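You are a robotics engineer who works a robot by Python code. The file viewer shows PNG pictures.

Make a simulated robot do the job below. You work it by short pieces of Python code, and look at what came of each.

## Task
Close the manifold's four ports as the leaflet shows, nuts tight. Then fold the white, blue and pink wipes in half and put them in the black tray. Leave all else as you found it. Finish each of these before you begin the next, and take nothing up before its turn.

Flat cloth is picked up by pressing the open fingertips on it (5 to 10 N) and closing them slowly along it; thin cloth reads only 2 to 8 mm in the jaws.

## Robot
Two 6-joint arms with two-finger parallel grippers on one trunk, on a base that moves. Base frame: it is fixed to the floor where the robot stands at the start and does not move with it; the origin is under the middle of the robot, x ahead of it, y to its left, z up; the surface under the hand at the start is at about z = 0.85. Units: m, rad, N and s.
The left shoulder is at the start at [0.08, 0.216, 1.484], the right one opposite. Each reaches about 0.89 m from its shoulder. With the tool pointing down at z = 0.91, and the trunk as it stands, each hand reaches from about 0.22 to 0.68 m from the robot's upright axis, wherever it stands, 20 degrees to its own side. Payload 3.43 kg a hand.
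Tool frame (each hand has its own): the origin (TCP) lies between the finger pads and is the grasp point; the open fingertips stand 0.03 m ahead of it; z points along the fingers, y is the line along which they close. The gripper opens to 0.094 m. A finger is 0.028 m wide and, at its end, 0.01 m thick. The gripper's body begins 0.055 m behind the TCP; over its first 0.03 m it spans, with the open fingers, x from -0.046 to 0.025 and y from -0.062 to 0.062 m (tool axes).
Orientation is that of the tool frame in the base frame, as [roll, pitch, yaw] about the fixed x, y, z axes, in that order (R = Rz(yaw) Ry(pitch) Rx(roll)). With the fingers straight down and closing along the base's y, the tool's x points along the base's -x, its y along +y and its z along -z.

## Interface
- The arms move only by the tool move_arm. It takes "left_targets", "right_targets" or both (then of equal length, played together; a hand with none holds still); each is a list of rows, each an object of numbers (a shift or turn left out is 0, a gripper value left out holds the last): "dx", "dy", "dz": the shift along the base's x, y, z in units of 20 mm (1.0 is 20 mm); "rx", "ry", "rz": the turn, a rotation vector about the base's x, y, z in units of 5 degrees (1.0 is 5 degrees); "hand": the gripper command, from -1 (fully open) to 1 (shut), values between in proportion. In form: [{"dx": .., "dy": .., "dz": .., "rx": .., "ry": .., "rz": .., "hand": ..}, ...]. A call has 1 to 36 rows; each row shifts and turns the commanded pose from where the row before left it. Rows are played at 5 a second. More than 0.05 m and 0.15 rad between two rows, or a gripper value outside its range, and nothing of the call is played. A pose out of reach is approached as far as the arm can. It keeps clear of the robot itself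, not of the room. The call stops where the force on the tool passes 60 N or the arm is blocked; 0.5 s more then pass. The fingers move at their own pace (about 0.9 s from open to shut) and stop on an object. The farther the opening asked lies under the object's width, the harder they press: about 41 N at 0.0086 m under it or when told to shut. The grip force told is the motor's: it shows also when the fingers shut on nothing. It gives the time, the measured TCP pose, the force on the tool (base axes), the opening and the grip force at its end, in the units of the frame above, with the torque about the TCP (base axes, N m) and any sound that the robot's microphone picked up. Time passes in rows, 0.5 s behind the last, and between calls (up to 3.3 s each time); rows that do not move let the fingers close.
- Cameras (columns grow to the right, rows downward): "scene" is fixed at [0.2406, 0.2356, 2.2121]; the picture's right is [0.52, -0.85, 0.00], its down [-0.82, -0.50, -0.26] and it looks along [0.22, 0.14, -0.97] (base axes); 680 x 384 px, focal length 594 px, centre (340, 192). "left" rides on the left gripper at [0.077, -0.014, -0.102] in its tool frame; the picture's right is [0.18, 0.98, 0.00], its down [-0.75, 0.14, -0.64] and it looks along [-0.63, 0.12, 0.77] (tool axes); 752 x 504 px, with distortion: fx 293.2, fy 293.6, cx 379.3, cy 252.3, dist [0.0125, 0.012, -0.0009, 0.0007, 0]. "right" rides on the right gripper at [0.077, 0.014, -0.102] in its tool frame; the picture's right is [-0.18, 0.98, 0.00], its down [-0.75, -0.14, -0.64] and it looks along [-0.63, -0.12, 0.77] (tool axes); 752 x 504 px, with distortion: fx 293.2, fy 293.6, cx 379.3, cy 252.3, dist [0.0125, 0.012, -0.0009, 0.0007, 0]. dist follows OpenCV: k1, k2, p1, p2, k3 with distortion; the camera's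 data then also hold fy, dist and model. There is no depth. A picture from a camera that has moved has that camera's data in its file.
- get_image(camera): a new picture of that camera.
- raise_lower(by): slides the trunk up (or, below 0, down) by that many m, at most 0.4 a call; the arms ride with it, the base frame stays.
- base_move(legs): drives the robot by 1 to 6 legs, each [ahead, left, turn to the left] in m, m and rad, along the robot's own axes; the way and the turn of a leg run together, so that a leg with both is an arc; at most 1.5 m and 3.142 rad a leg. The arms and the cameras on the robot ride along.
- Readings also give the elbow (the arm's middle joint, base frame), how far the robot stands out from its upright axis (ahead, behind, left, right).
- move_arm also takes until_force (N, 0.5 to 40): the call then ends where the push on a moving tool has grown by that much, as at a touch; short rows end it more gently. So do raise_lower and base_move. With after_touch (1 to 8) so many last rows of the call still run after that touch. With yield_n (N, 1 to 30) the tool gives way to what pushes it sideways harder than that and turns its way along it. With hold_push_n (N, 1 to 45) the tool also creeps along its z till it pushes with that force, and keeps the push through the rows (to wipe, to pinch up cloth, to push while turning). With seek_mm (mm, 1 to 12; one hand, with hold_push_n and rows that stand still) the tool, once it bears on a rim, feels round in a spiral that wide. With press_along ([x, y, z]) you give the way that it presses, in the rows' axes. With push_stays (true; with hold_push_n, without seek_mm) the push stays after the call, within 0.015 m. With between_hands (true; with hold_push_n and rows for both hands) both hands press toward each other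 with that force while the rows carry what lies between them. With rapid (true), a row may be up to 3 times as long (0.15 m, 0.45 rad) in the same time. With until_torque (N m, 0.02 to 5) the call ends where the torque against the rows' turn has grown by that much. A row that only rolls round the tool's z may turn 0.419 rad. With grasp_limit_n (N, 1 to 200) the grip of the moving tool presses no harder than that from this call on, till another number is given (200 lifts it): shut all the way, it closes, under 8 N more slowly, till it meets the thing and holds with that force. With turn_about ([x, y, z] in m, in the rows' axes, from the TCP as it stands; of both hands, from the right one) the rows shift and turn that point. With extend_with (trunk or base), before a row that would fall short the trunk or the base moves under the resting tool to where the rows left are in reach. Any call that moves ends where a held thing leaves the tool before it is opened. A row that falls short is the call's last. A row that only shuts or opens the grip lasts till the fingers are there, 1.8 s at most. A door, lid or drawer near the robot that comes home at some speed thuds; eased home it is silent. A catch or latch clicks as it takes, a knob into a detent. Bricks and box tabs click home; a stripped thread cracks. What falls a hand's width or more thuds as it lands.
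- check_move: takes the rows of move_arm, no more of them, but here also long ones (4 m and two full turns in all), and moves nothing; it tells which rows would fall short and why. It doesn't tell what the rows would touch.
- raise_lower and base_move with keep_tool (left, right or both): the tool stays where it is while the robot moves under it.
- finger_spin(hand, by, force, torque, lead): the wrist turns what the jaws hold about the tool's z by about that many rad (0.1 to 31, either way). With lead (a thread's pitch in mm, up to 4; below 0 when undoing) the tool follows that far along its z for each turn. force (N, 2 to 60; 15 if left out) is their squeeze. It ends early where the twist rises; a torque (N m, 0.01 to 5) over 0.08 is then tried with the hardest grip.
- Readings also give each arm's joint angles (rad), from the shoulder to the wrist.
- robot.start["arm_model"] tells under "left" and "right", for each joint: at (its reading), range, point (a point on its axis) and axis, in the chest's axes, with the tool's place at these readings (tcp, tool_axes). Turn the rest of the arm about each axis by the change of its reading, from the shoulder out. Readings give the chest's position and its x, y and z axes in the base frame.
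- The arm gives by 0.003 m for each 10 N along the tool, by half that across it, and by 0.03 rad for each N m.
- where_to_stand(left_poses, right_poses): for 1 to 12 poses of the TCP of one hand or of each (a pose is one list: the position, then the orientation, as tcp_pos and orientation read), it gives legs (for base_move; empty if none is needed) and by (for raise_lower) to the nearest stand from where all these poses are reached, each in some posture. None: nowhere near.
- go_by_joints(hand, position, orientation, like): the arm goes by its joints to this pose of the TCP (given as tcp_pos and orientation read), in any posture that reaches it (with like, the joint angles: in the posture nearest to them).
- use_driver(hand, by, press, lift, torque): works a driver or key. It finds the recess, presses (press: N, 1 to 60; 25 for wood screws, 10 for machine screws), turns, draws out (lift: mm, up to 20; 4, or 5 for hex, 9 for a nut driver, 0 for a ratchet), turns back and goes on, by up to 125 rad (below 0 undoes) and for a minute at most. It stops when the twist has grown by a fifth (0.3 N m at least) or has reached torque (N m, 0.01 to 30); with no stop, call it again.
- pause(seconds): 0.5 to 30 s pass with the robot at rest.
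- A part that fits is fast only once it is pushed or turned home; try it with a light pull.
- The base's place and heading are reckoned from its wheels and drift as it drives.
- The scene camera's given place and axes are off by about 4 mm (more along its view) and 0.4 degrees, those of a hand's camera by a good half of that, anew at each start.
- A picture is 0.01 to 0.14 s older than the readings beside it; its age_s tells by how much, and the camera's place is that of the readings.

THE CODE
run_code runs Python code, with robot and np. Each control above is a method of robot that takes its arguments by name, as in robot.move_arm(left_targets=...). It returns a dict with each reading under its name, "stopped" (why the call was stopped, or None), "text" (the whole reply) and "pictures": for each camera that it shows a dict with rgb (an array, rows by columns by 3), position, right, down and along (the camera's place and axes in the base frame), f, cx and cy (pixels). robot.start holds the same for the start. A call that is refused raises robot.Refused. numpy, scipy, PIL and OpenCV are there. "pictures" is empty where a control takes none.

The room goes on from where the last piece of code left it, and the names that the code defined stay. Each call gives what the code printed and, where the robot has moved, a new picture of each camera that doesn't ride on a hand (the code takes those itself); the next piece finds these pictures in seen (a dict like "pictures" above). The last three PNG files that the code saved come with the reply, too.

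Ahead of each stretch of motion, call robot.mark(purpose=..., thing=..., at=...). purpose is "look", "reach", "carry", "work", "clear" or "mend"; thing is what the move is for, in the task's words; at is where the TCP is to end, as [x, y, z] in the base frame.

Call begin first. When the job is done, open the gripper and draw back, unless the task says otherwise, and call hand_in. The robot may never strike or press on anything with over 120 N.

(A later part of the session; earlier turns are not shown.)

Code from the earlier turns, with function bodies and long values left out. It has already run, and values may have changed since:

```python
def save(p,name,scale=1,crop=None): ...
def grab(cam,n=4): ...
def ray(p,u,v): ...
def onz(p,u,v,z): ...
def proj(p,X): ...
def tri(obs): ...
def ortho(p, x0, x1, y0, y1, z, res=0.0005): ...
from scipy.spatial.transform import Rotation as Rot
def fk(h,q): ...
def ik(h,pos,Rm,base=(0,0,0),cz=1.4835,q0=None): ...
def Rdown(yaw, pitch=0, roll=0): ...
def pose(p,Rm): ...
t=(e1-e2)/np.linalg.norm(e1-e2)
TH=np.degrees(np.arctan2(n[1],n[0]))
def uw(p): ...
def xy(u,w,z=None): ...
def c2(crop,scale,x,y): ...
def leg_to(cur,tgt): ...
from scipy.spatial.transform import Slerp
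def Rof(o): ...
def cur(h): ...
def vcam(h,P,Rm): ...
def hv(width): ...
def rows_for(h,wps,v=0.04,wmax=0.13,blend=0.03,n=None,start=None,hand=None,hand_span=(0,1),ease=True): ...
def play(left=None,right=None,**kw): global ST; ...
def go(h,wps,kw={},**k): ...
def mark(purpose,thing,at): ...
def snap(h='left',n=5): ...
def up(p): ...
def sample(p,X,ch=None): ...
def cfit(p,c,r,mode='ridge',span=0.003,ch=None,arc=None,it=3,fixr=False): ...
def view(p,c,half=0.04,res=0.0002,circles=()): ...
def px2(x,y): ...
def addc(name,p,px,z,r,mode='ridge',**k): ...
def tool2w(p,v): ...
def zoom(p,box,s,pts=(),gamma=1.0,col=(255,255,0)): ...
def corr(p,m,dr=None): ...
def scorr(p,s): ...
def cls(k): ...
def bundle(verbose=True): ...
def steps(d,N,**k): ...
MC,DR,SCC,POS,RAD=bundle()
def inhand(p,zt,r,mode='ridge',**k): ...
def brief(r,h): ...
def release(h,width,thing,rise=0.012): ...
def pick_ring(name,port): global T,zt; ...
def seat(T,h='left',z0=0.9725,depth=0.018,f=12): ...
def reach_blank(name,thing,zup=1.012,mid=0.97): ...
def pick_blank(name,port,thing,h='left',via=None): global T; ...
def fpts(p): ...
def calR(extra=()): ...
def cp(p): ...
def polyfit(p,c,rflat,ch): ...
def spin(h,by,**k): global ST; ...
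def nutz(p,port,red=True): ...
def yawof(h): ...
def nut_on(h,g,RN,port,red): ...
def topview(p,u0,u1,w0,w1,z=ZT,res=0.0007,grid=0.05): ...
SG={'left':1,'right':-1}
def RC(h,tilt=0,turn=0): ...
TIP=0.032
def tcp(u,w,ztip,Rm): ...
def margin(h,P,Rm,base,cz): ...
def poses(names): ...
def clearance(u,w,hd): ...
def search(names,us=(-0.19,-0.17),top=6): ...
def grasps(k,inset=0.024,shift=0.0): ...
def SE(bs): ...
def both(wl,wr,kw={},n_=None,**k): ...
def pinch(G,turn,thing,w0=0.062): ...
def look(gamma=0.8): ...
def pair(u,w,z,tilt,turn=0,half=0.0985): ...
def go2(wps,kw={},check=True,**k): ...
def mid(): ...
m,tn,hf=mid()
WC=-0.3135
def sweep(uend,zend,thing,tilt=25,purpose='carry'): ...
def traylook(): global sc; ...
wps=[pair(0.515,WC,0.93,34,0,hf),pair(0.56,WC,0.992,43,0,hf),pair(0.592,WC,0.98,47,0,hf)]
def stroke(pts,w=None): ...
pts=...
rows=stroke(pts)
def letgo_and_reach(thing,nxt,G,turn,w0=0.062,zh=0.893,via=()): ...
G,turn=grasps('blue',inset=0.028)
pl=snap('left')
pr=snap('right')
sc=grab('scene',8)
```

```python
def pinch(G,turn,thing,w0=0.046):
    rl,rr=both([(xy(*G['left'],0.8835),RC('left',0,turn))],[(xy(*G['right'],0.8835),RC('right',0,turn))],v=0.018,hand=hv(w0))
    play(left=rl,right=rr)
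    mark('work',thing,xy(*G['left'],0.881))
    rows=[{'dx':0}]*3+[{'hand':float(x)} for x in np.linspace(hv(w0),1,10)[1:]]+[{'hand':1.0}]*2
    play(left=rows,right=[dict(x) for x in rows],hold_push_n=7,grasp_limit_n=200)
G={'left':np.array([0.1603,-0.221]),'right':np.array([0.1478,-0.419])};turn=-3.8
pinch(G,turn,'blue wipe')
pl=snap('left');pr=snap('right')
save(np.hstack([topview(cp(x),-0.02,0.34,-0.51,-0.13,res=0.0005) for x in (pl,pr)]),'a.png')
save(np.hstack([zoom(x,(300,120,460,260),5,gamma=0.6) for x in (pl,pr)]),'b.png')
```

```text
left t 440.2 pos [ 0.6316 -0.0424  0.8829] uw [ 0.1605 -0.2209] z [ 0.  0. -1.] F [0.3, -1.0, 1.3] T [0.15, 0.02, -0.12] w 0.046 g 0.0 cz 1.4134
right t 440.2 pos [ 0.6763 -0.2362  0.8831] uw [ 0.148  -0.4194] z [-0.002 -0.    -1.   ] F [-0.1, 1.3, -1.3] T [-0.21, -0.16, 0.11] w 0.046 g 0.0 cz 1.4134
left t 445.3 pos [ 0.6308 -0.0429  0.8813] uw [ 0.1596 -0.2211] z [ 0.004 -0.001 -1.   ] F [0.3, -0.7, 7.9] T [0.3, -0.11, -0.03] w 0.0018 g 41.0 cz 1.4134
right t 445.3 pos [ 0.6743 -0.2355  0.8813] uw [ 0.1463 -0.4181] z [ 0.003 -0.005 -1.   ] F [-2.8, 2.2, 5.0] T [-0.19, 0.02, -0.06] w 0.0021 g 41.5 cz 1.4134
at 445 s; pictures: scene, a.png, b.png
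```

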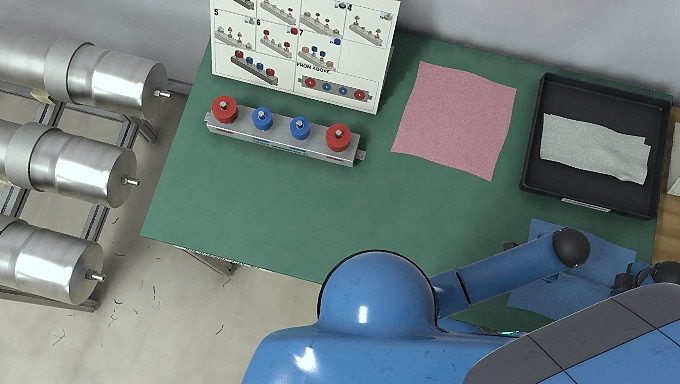

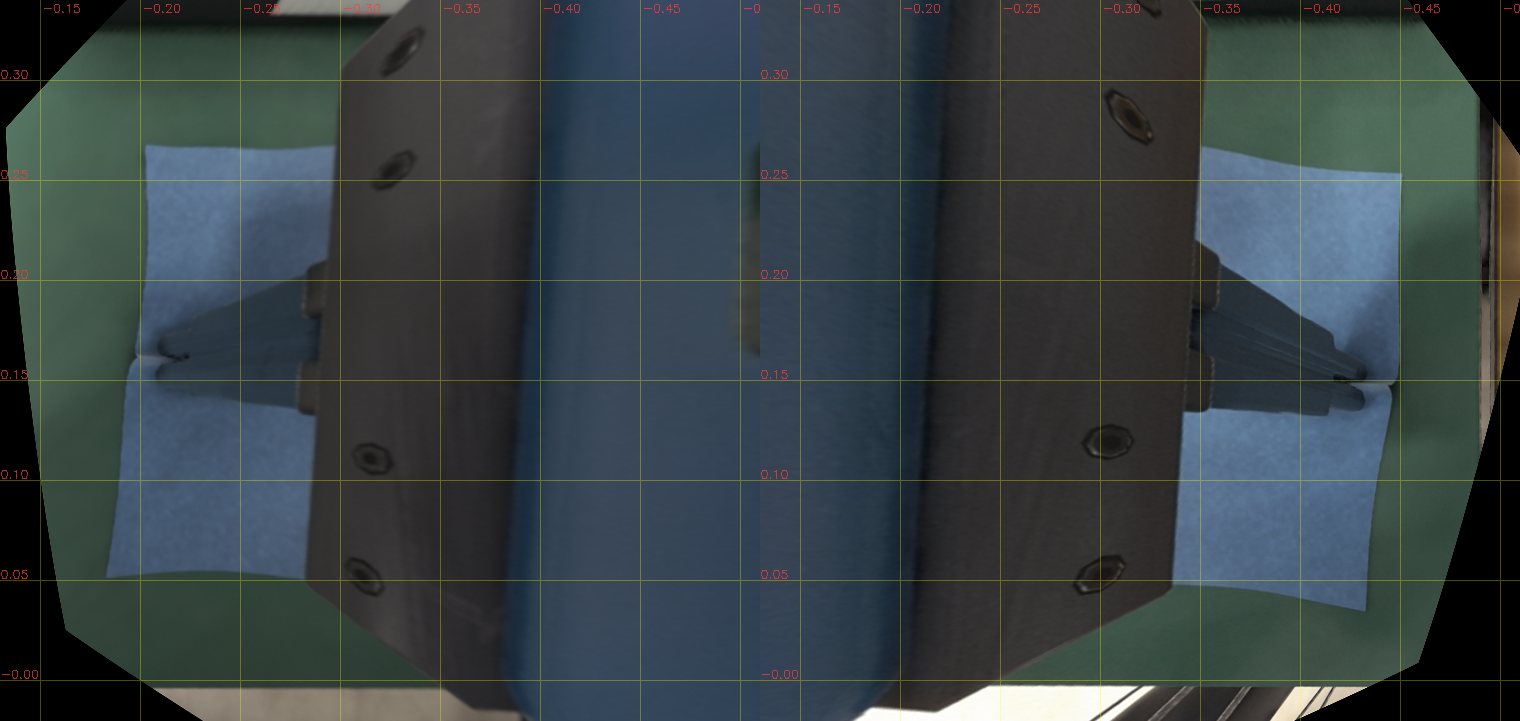

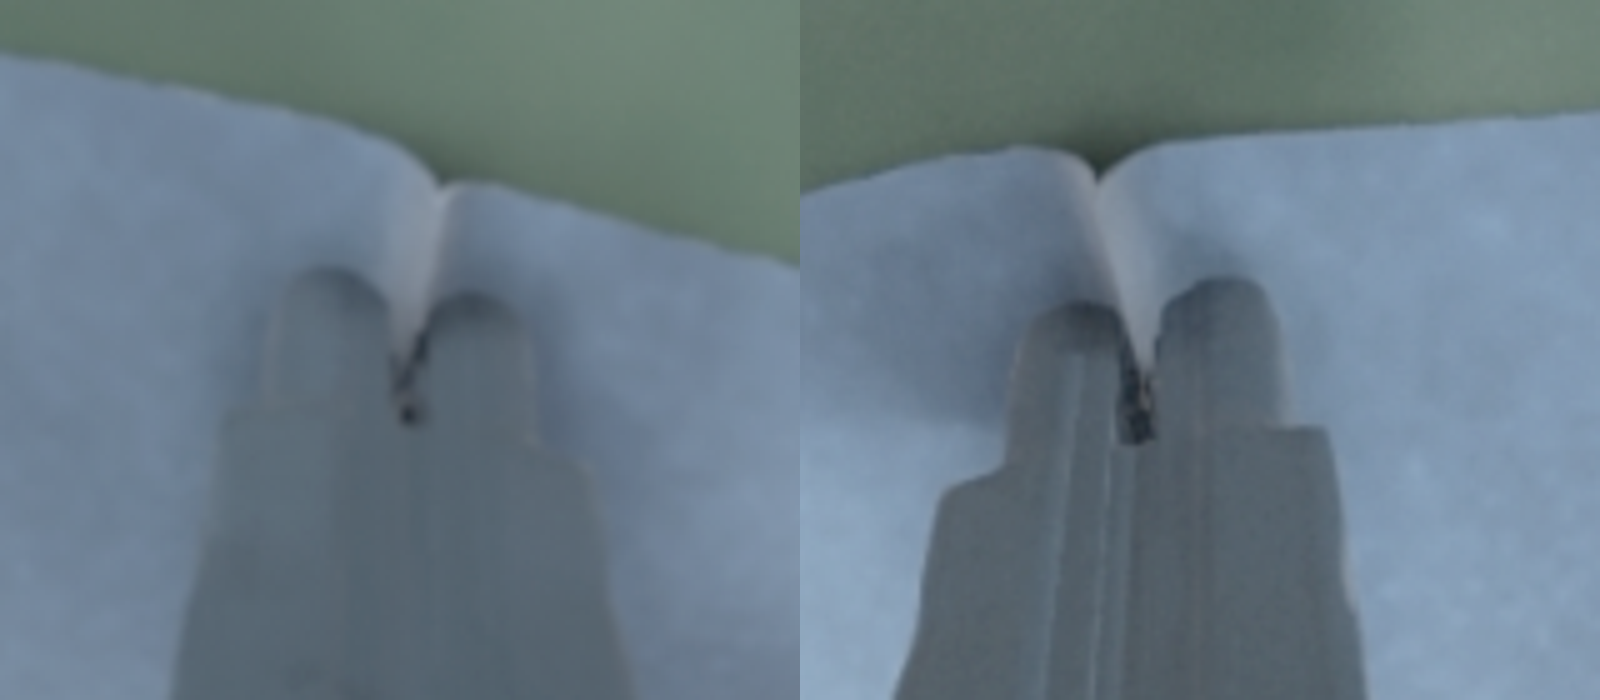

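```python
m,tn,hf=mid();print(m,tn,hf)
wps=[pair(m[0],m[1],0.89,3,tn,hf),pair(m[0]+0.012,m[1],0.955,16,tn,hf),pair(0.27,WC,1.022,30,tn/2,hf),pair(0.45,WC,1.02,40,0,hf),pair(0.575,WC,1.008,46,0,hf),pair(0.592,WC,0.984,47,0,hf)]
mark('carry','blue wipe',pair(0.455,WC,0.874,33,0,hf)['left'][0])
go2(wps,v=0.024,blend=0.04)
def hanglook():
    global sc
    pl=snap('left');pr=snap('right');sc=grab('scene',6)
    save(np.hstack([zoom(x,(230,50,550,300),3,gamma=0.6) for x in (pl,pr)]),'b.png',0.9)
    save(topview(scorr(sc,SCC),0.4,0.72,-0.5,-0.13,z=0.865,res=0.0004),'c.png');return pl,pr
pl,pr=hanglook()
```

```text
[ 0.153  -0.3197] -3.8720651050372767 0.09877376860892537
left t 451.2 pos [1.022  0.0808 1.0028] uw [ 0.5698 -0.2142] z [ 0.696  0.21  -0.686] F [1.1, -1.8, -0.8] T [0.05, -0.21, -0.31] w 0.0021 g 41.3 cz 1.4134
right t 451.2 pos [ 1.0783 -0.1095  1.0023] uw [ 0.5695 -0.4127] z [ 0.696  0.213 -0.685] F [-1.1, 3.5, -3.4] T [0.13, -0.39, -0.29] w 0.0021 g 41.5 cz 1.4134
at 454 s; pictures: scene, b.png, c.png
```

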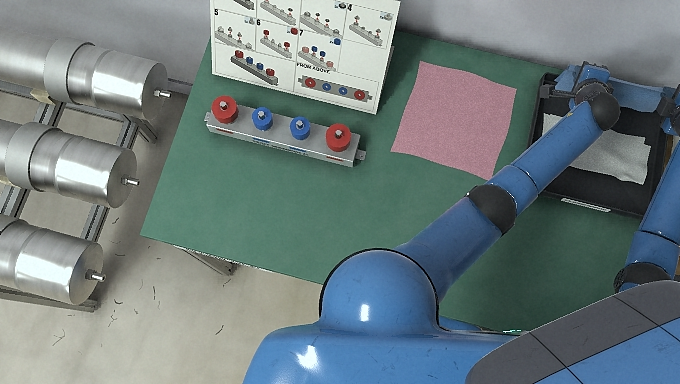

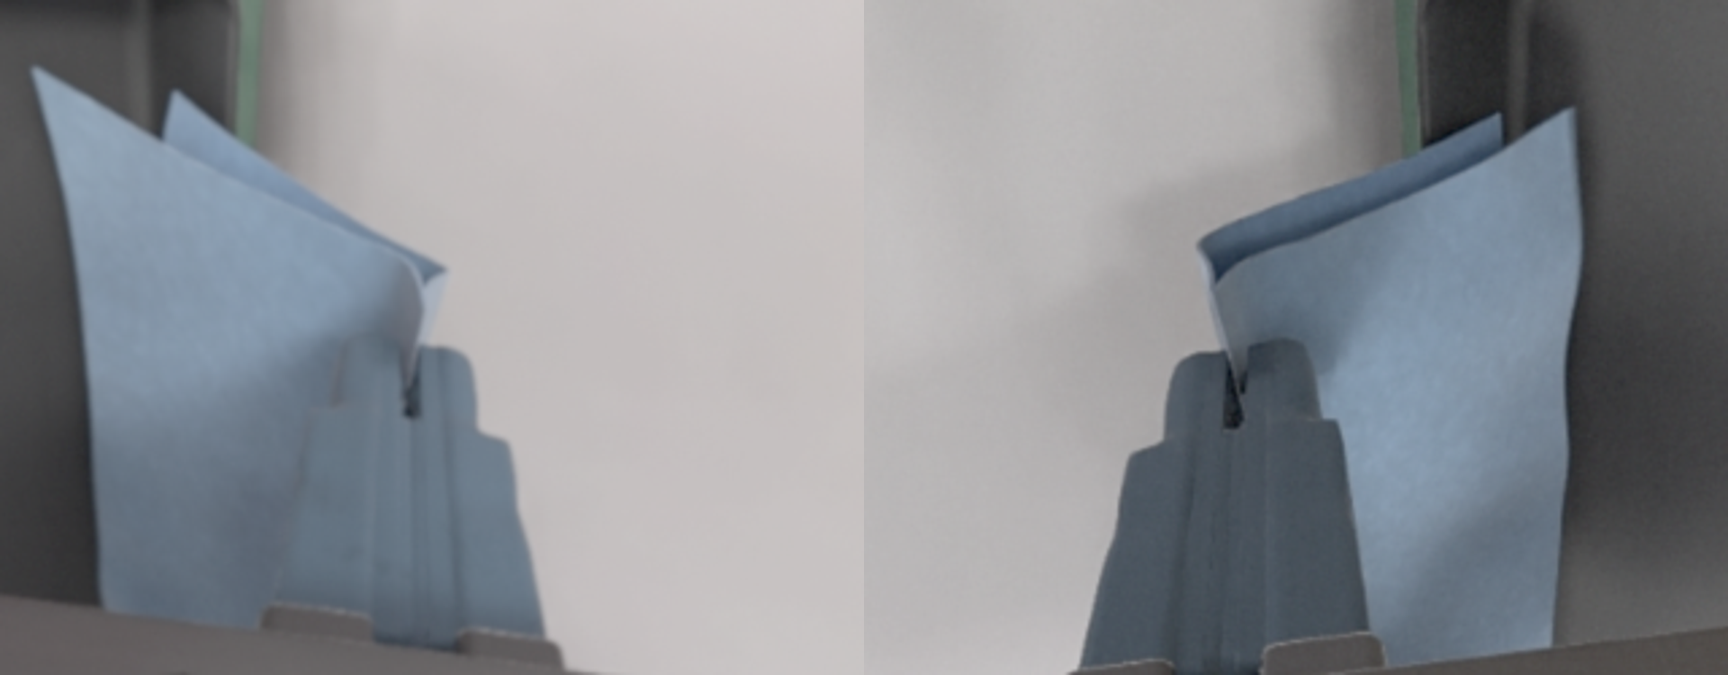

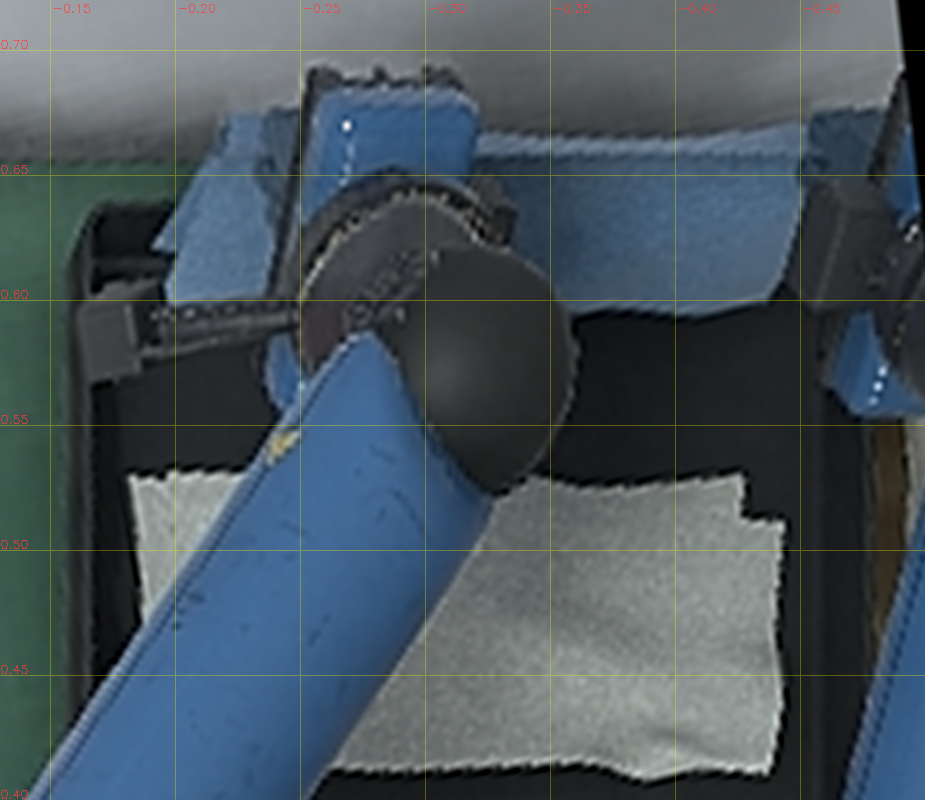

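```python
pts=[(0.562,0.967,46),(0.532,0.951,44),(0.509,0.934,42),(0.492,0.916,40),(0.479,0.899,37),(0.470,0.885,35),(0.464,0.876,34),(0.461,0.872,33)]
play(**stroke(pts))
def laidlook():
    global sc
    pl=snap('left');pr=snap('right');sc=grab('scene',6)
    save(np.hstack([zoom(pl,(300,70,560,320),3,gamma=0.7),zoom(pr,(200,70,460,320),3,gamma=0.6)]),'b.png')
    save(topview(scorr(sc,SCC),0.31,0.66,-0.5,-0.13,z=0.855,res=0.0004),'c.png');return pl,pr
pl,pr=laidlook()
```

```text
left t 459.9 pos [0.9011 0.0437 0.8986] uw [ 0.4433 -0.2153] z [ 0.523  0.161 -0.837] F [0.5, -1.1, 1.6] T [0.06, 0.17, 0.03] w 0.0018 g 40.8 cz 1.4133
right t 459.9 pos [ 0.9579 -0.1451  0.8987] uw [ 0.4439 -0.4124] z [ 0.529  0.152 -0.835] F [1.4, 0.7, -1.4] T [0.08, 0.05, -0.13] w 0.0021 g 41.0 cz 1.4133
at 460 s; pictures: scene, b.png, c.png
```

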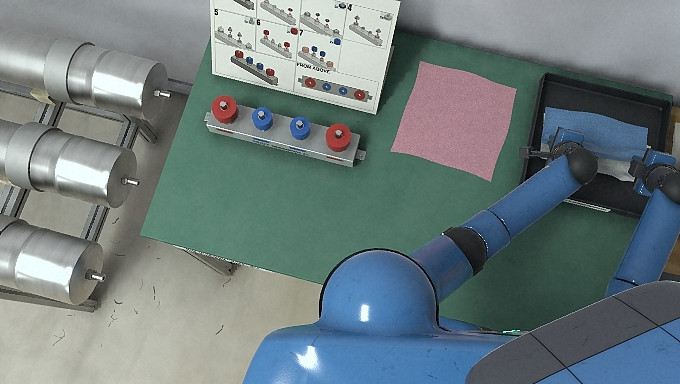

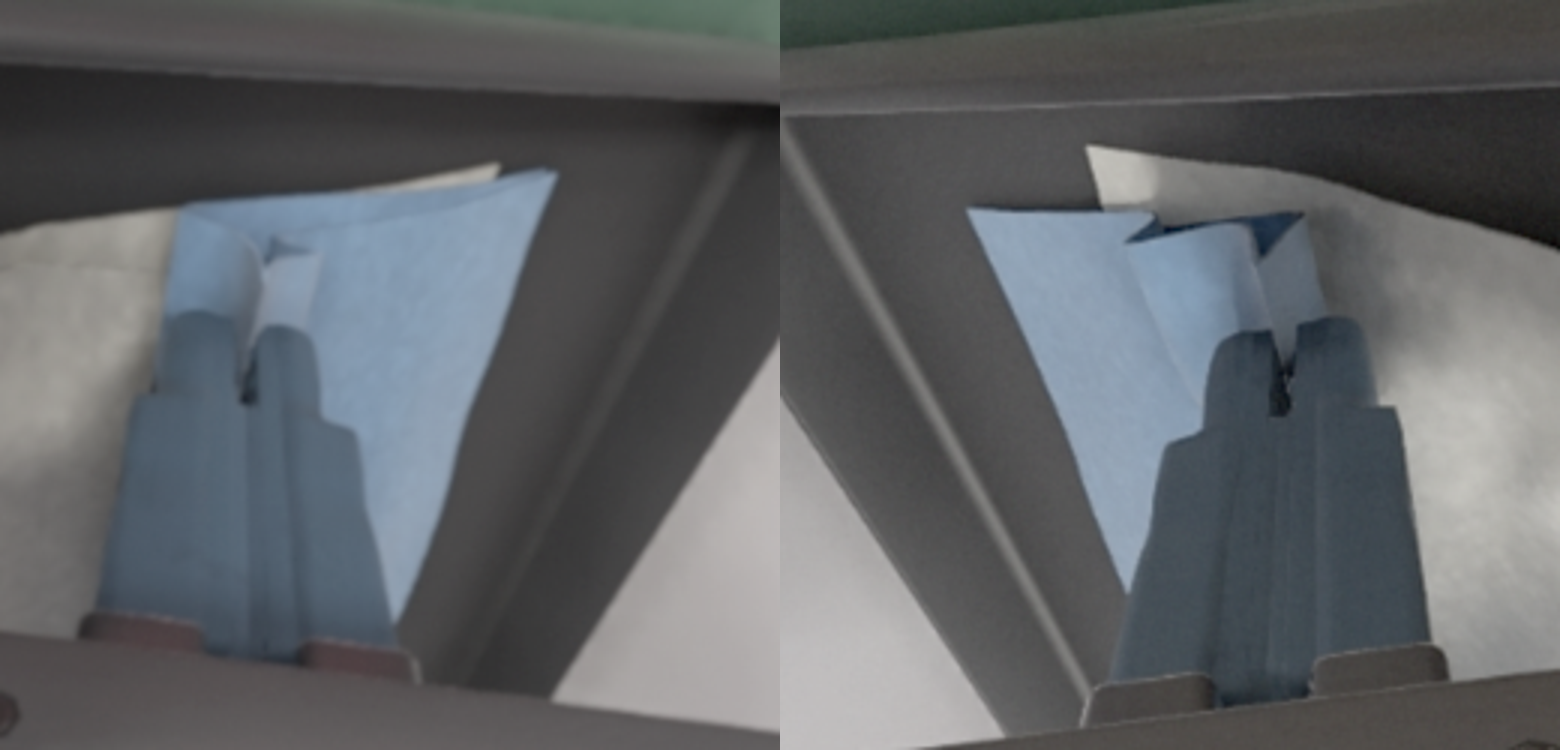

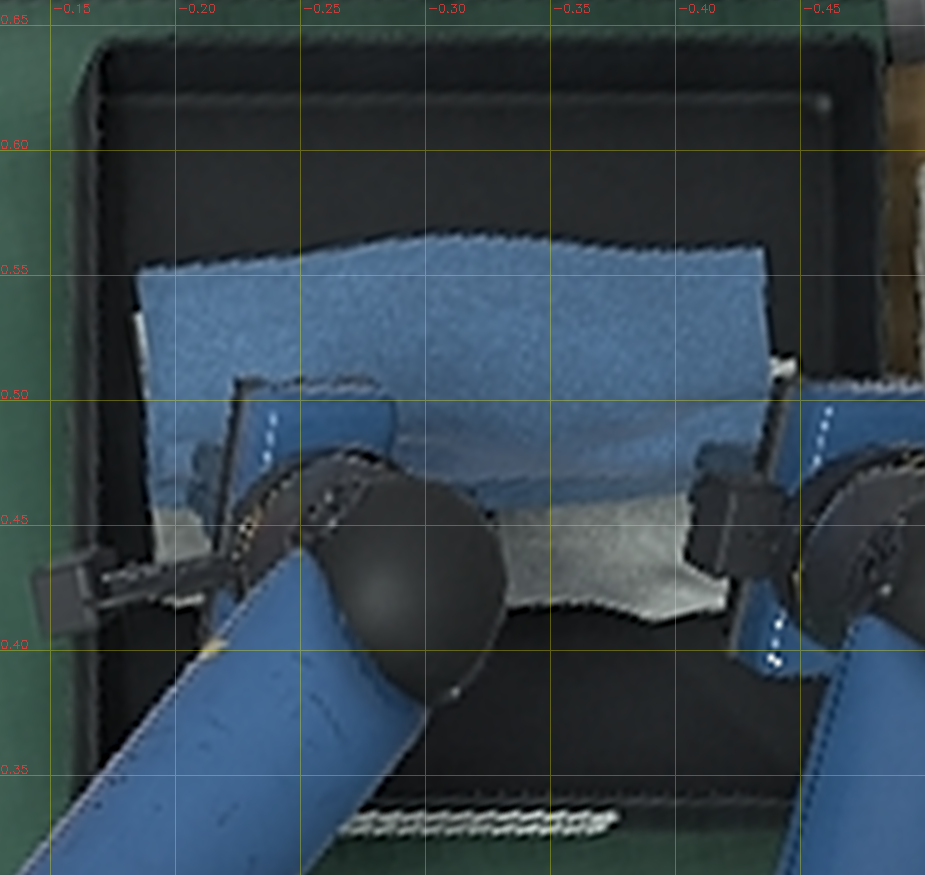

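```python
play(**stroke([(0.452,0.873,33),(0.445,0.873,33),(0.443,0.873,33)]))
pl,pr=laidlook()
YAWC={'left':-90,'right':90}
def RC(h,tilt=0,turn=0,yaw=None): return Rot.from_euler('z',turn,degrees=True).as_matrix()@Rot.from_rotvec(-np.radians(tilt)*t).as_matrix()@Rdown(TH+(YAWC[h] if yaw is None else yaw))
G,turn=grasps('pink',inset=0.028);G['left']+=[-0.002,0];G['right']+=[0,-0.004];print(G,turn)
def pr_(h,u,w,z,tilt,tn,yaw):
    Rm=RC(h,tilt,tn,yaw);return tcp(u,w,z,Rm),Rm
wl=[pr_('left',0.415,-0.215,0.908,33,0,-90),pr_('left',0.405,-0.19,0.96,28,0,-65),pr_('left',0.41,-0.04,0.975,15,-1,10),pr_('left',*G['left'],0.975,0,turn,90)]
wr=[pr_('right',0.415,-0.412,0.908,33,0,90),pr_('right',0.405,-0.405,0.96,28,0,90),pr_('right',0.41,-0.29,0.975,15,-1,90),pr_('right',*G['right'],0.975,0,turn,90)]
def timed(h,wps,ns,hand=None,k0=0):
    """waypoints reached after the given numbers of rows, smoothed"""
    from scipy.interpolate import PchipInterpolator
    P0,R0_=cur(h);ts=np.r_[0,np.cumsum(ns)];N=ts[-1]
    f=PchipInterpolator(ts,np.array([P0]+[p for p,_ in wps]));sl=Slerp(ts,Rot.from_matrix(np.array([R0_]+[r for _,r in wps])))
    x=np.arange(N+1.);rows=[]
    for i in range(N):
        row=dict(zip(('dx','dy','dz','rx','ry','rz'),map(float,np.r_[(f(x[i+1])-f(x[i]))/0.02,np.degrees((sl(x[i+1])*sl(x[i]).inv()).as_rotvec())/5])))
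        if hand is not None and i>=k0: row['hand']=hand
        rows.append(row)
    return rows
ns=[3,4,10,11]
rl=timed('left',wl,ns,hv(0.046),9);rr=timed('right',wr,ns,hv(0.046),9)
print(robot.check_move(left_targets=rl,right_targets=rr)['text'],max(np.linalg.norm([r['rx'],r['ry'],r['rz']]) for r in rl)*np.radians(5))
```

```text
left t 461.1 pos [0.8839 0.0392 0.9   ] uw [ 0.4256 -0.2147] z [ 0.517  0.157 -0.842] F [0.9, -1.2, 0.8] T [-0.05, 0.08, -0.04] w 0.0018 g 41.3 cz 1.4133
right t 461.1 pos [ 0.9402 -0.1502  0.8997] uw [ 0.4255 -0.4123] z [ 0.519  0.156 -0.84 ] F [2.0, 1.6, -2.1] T [-0.02, -0.04, -0.12] w 0.0021 g 41.2 cz 1.4133
{'left': array([0.4675, 0.1195]), 'right': array([ 0.459 , -0.0775])} -3.103359321743362
every row is in reach 0.13096114213715324
at 461 s; pictures: scene, b.png, c.png
```

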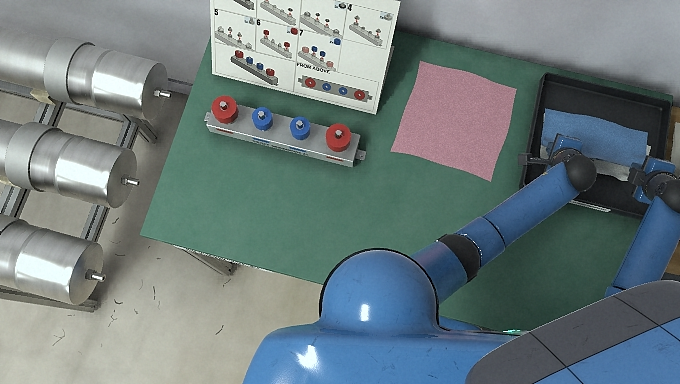

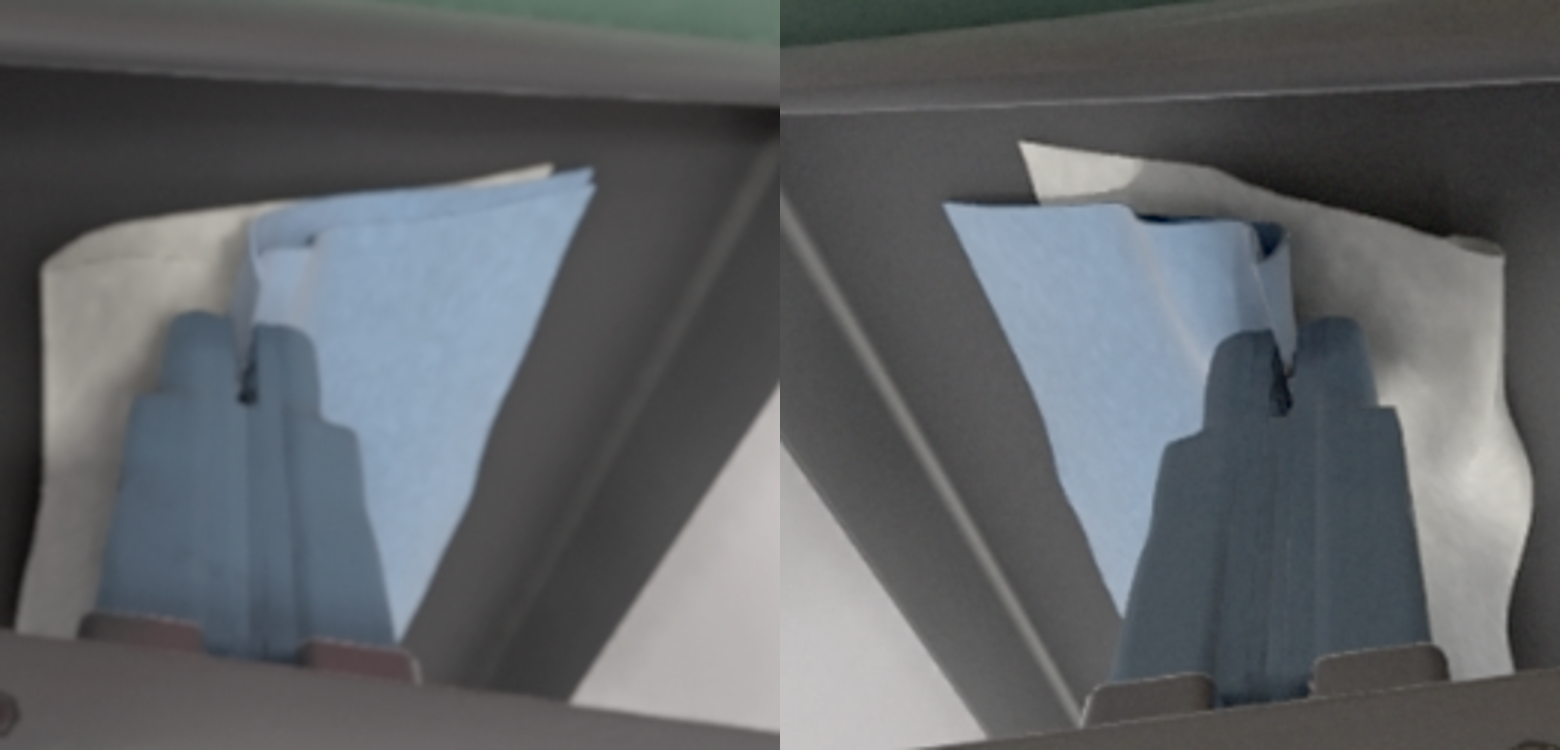

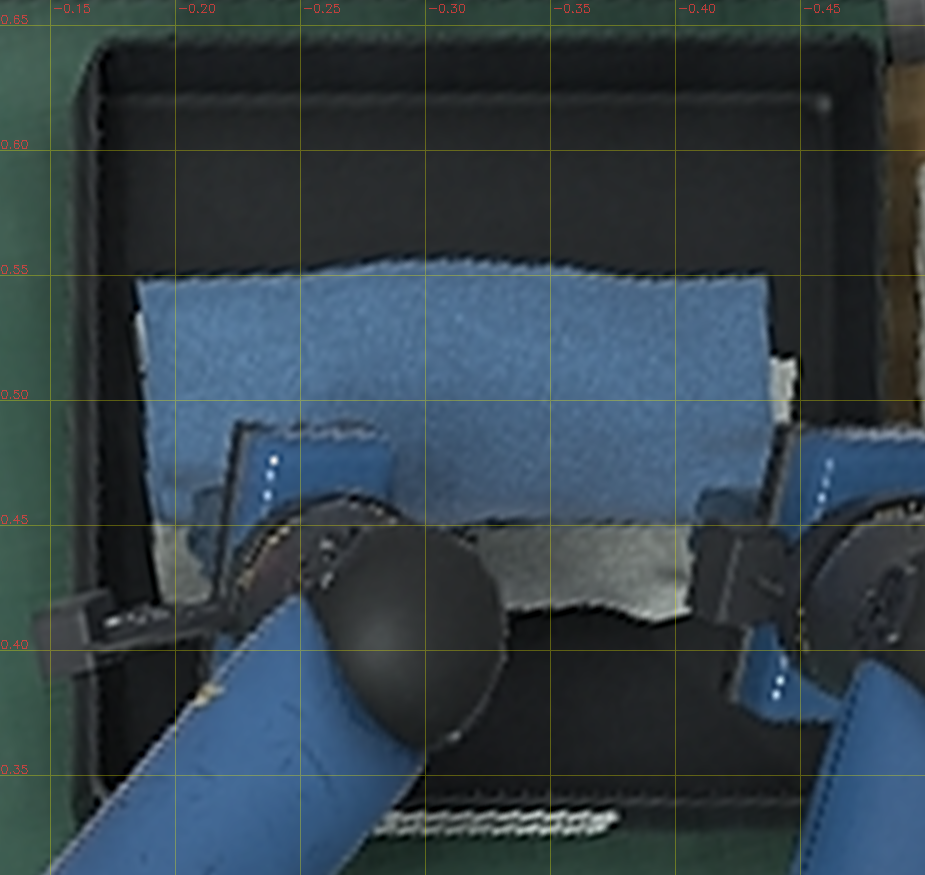

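```python
mark('clear','blue wipe',wl[0][0])
play(left=[{'hand':hv(0.021)}],right=[{'hand':hv(0.021)}])
rl=timed('left',wl,ns,hv(0.046),9);rr=timed('right',wr,ns,hv(0.046),9)
mark('reach','pink wipe',xy(*G['left'],0.881))
r=play(left=rl,right=rr)
YAWC['left']=90
if not r['stopped']:
    ST=robot.raise_lower(by=-0.078);brief(ST,'left');brief(ST,'right')
pl=snap('left');pr=snap('right');sc=grab('scene',8)
save(np.hstack([topview(cp(x),0.29,0.65,-0.17,0.23,res=0.0005) for x in (pl,pr)]),'a.png')
save(np.hstack([pl['rgb'],pr['rgb']]),'l.png')
save(topview(scorr(sc,SCC),0.31,0.66,-0.5,-0.13,z=0.857,res=0.0004),'c.png')
```

```text
left t 461.9 pos [0.8836 0.0399 0.8995] uw [ 0.4255 -0.2139] z [ 0.52   0.153 -0.84 ] F [1.1, -1.4, 0.4] T [0.1, 0.08, -0.05] w 0.0208 g 0.0 cz 1.4133
right t 461.9 pos [ 0.9402 -0.1504  0.8994] uw [ 0.4254 -0.4124] z [ 0.519  0.156 -0.84 ] F [2.0, 1.7, -2.1] T [-0.11, 0.0, -0.16] w 0.0211 g 0.1 cz 1.4133
left t 468.1 pos [0.829  0.3715 1.0073] uw [0.4678 0.1195] z [-0.001  0.002 -1.   ] F [0.0, -3.2, -0.1] T [0.58, 0.08, -0.05] w 0.046 g 0.1 cz 1.4134
right t 468.1 pos [0.8769 0.1804 1.0075] uw [ 0.4592 -0.0773] z [ 0.001 -0.002 -1.   ] F [0.2, 1.7, -1.3] T [-0.25, -0.07, -0.02] w 0.046 g 0.1 cz 1.4134
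left t 469.6 pos [0.8291 0.3715 0.93  ] uw [0.4679 0.1195] z [ 0.001  0.002 -1.   ] F [-1.0, -2.0, 0.9] T [0.28, 0.03, -0.21] w 0.046 g 0.0 cz 1.3355
right t 469.6 pos [0.8766 0.1805 0.9296] uw [ 0.4589 -0.0772] z [ 0.001 -0.002 -1.   ] F [-0.7, 1.4, -1.2] T [-0.22, -0.19, 0.01] w 0.046 g 0.0 cz 1.3355
at 470 s; pictures: scene, a.png, l.png, c.png
```

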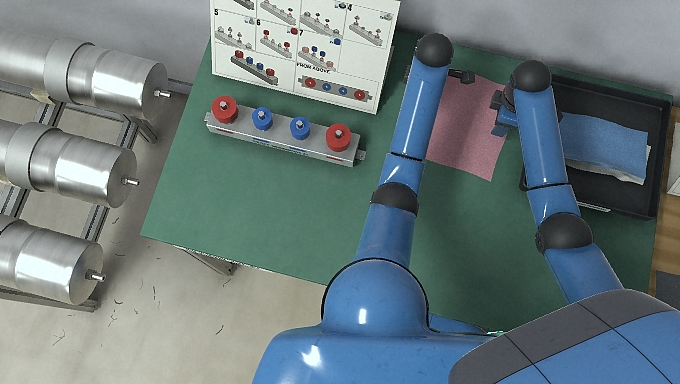

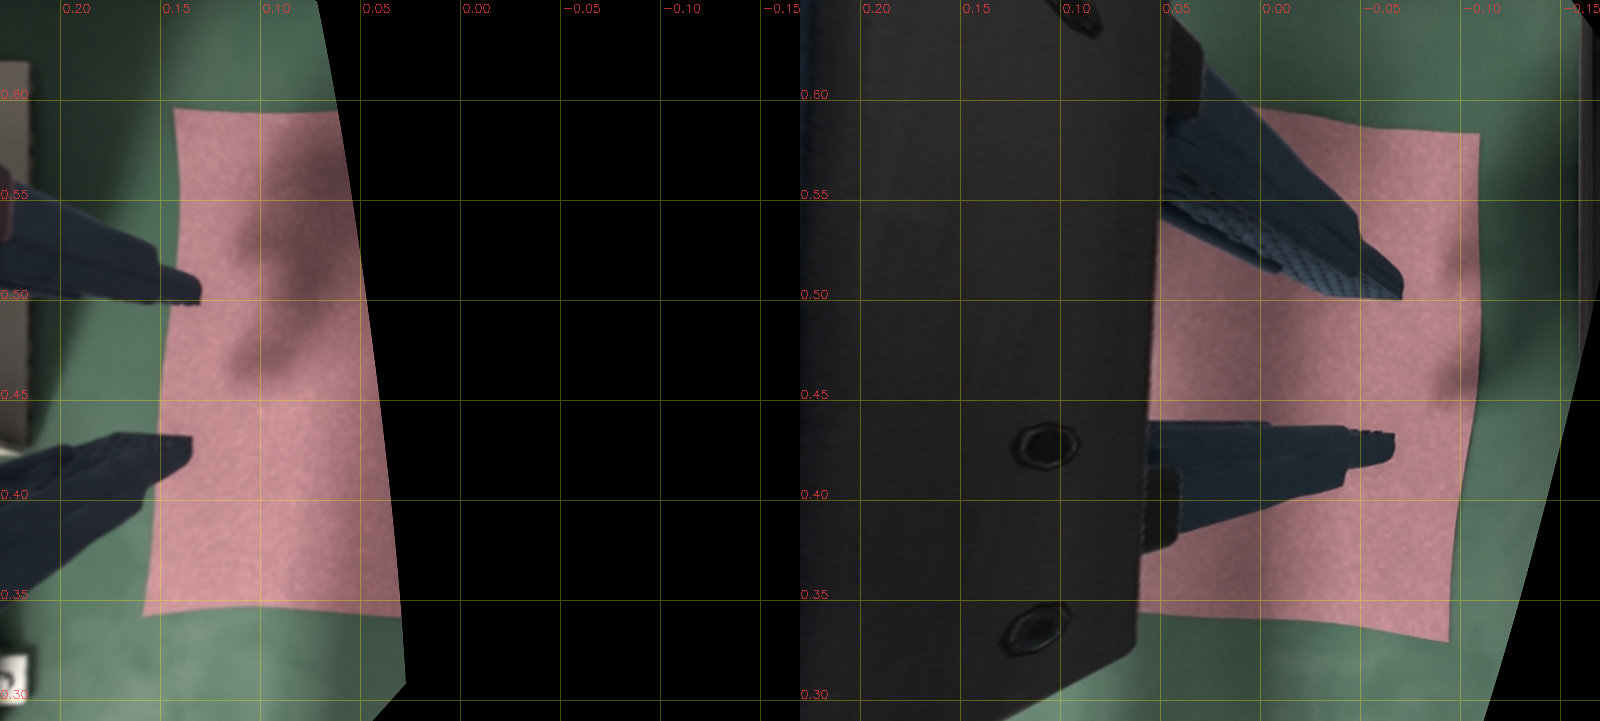

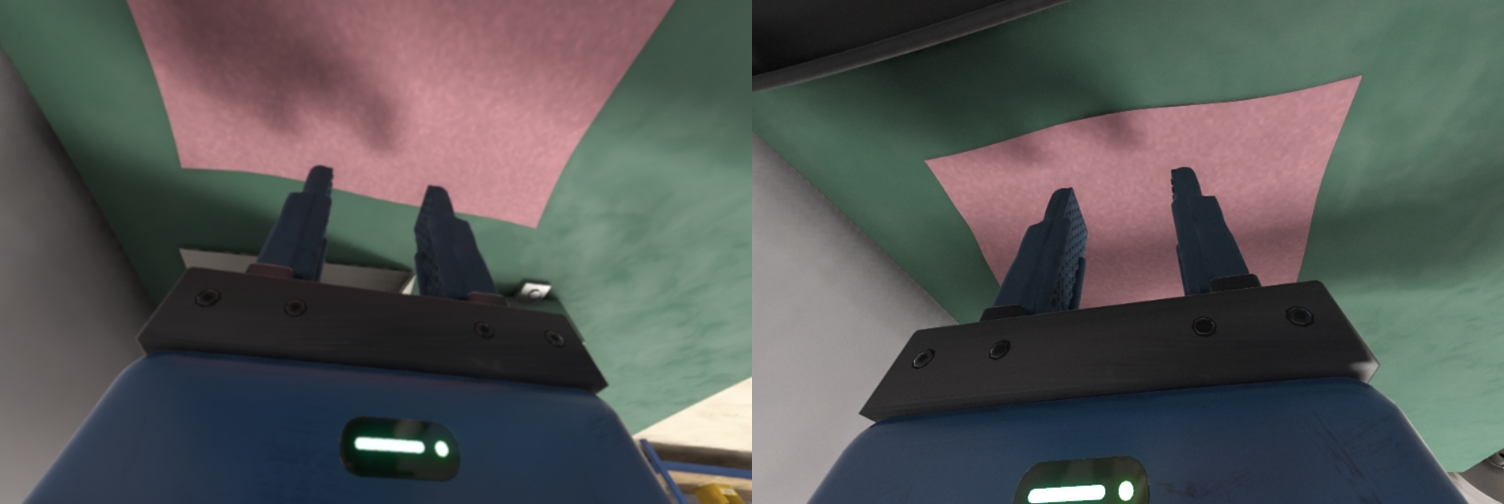

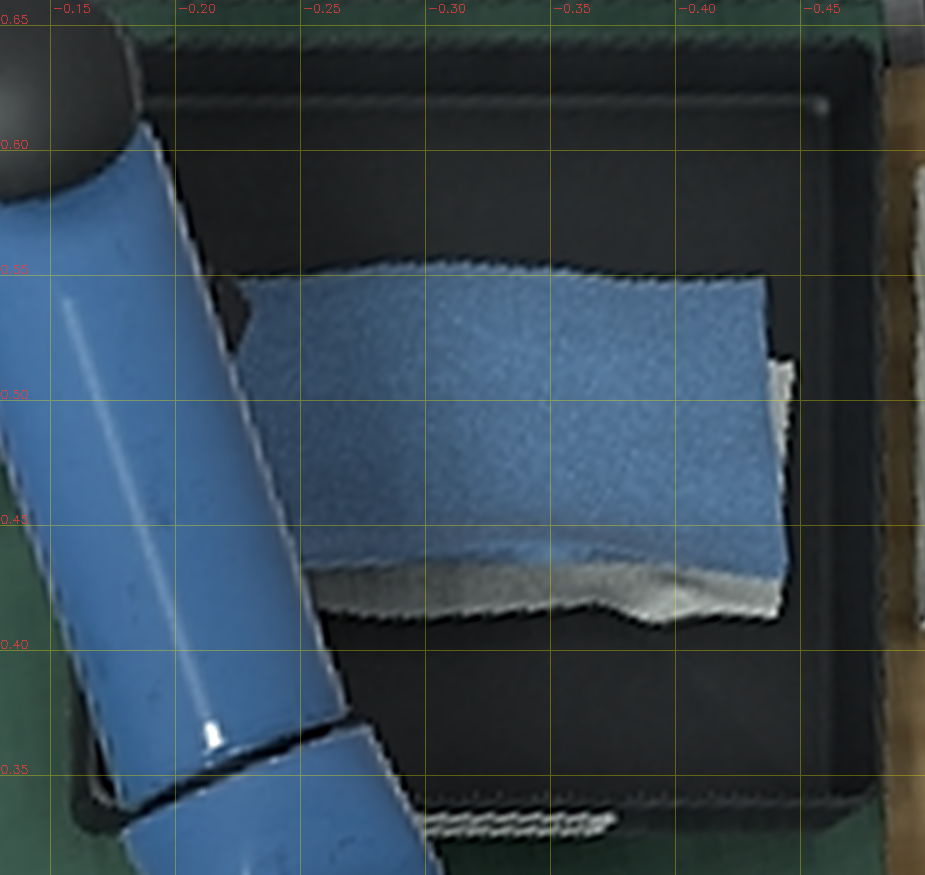

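```python
G={'left':np.array([0.4695,0.120]),'right':np.array([0.459,-0.079])};turn=-3.1
pinch(G,turn,'pink wipe')
pl=snap('left');pr=snap('right')
save(np.hstack([topview(cp(x),0.29,0.65,-0.17,0.23,res=0.0005) for x in (pl,pr)]),'a.png')
save(np.hstack([zoom(x,(300,120,460,260),5,gamma=0.6) for x in (pl,pr)]),'b.png')
```

```text
left t 471.1 pos [0.8302 0.3721 0.8828] uw [0.4691 0.1197] z [-0.     0.002 -1.   ] F [-1.4, -1.8, 1.4] T [0.12, -0.06, 0.02] w 0.046 g 0.0 cz 1.3355
right t 471.1 pos [0.8774 0.1786 0.883 ] uw [ 0.4591 -0.0792] z [ 0.001 -0.002 -1.   ] F [0.8, -0.3, -1.5] T [0.04, -0.1, 0.03] w 0.046 g 0.0 cz 1.3355
left t 476.3 pos [0.8292 0.372  0.8813] uw [0.4681 0.1199] z [-0.     0.002 -1.   ] F [-1.3, -1.0, 8.9] T [0.28, -0.14, -0.05] w 0.0021 g 41.0 cz 1.3356
right t 476.3 pos [0.8763 0.1789 0.8814] uw [ 0.4582 -0.0786] z [ 0.  0. -1.] F [-3.7, -0.5, 6.9] T [0.03, -0.19, 0.01] w 0.0021 g 41.3 cz 1.3356
at 476 s; pictures: scene, a.png, b.png
```

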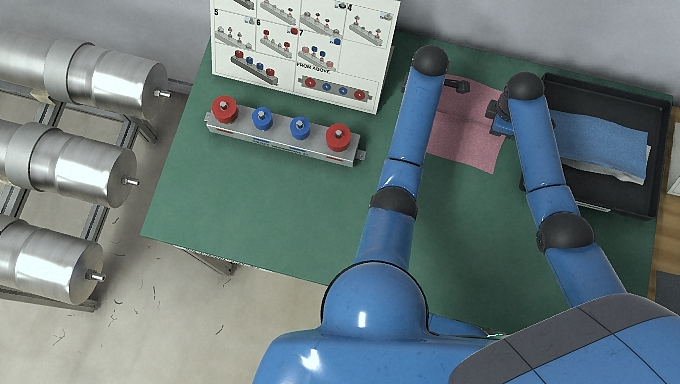

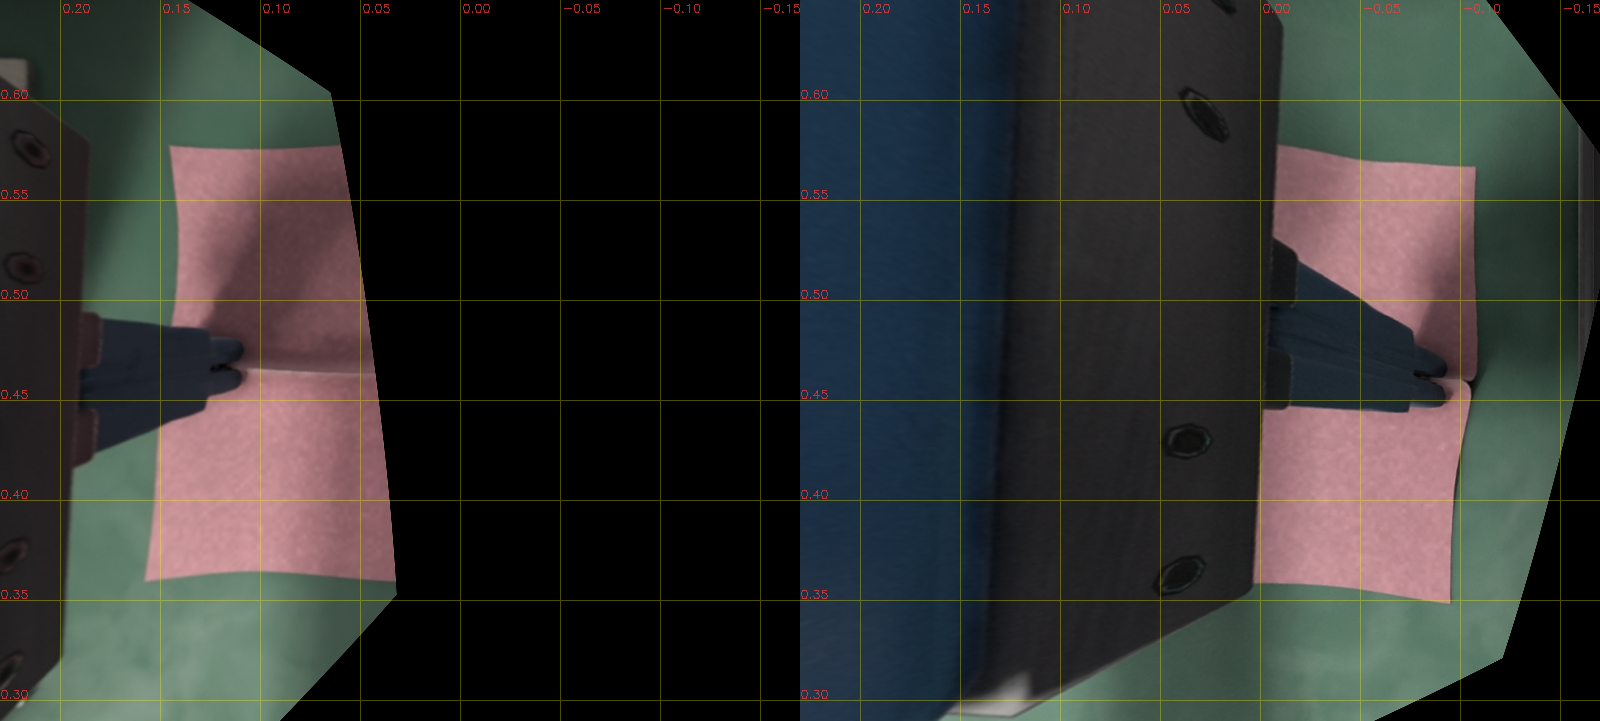

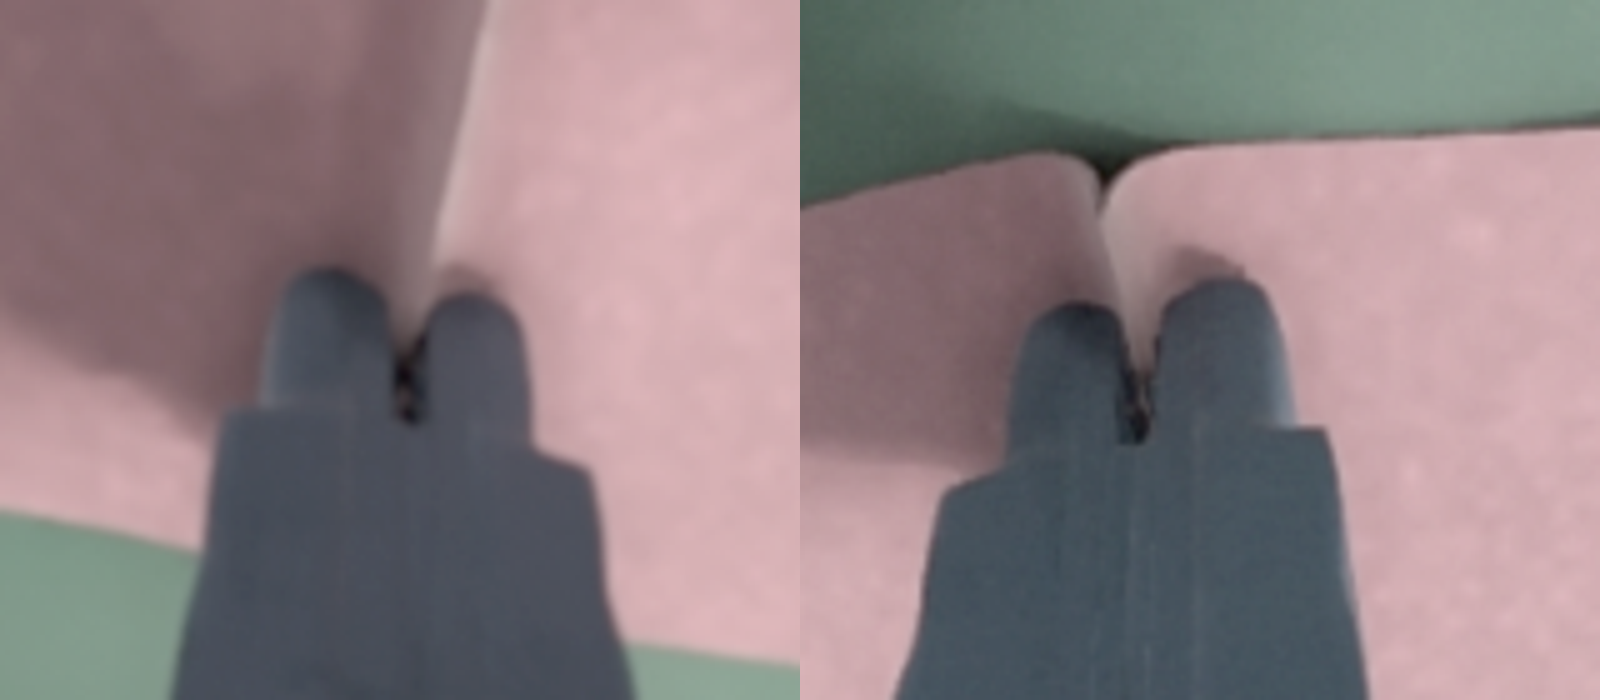

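```python
m,tn,hf=mid();print(m,tn,hf)
wps=[pair(m[0],m[1],0.89,3,tn,hf),pair(m[0],m[1],0.96,19,tn,hf),pair(0.475,m[1]-0.03,1.028,34,tn,hf),pair(0.55,-0.24,1.026,43,-0.5,hf),pair(0.585,WC,1.014,46,0,hf),pair(0.592,WC,0.986,47,0,hf)]
mark('carry','pink wipe',pair(0.455,WC,0.881,33,0,hf)['left'][0])
go2(wps,v=0.024,blend=0.04)
pl,pr=hanglook()
```

```text
[0.4631 0.0207] -2.872925946653964 0.09941260626148687
left t 481.9 pos [1.022  0.081  1.0023] uw [ 0.5699 -0.214 ] z [ 0.702  0.206 -0.682] F [0.6, -1.1, 0.5] T [0.09, 0.01, 0.16] w 0.0021 g 41.0 cz 1.3355
right t 481.9 pos [ 1.0784 -0.1101  1.0027] uw [ 0.5694 -0.4133] z [ 0.701  0.209 -0.682] F [-0.5, 1.2, -2.8] T [0.08, -0.4, -0.17] w 0.0021 g 41.1 cz 1.3355
at 483 s; pictures: scene, b.png, c.png
```

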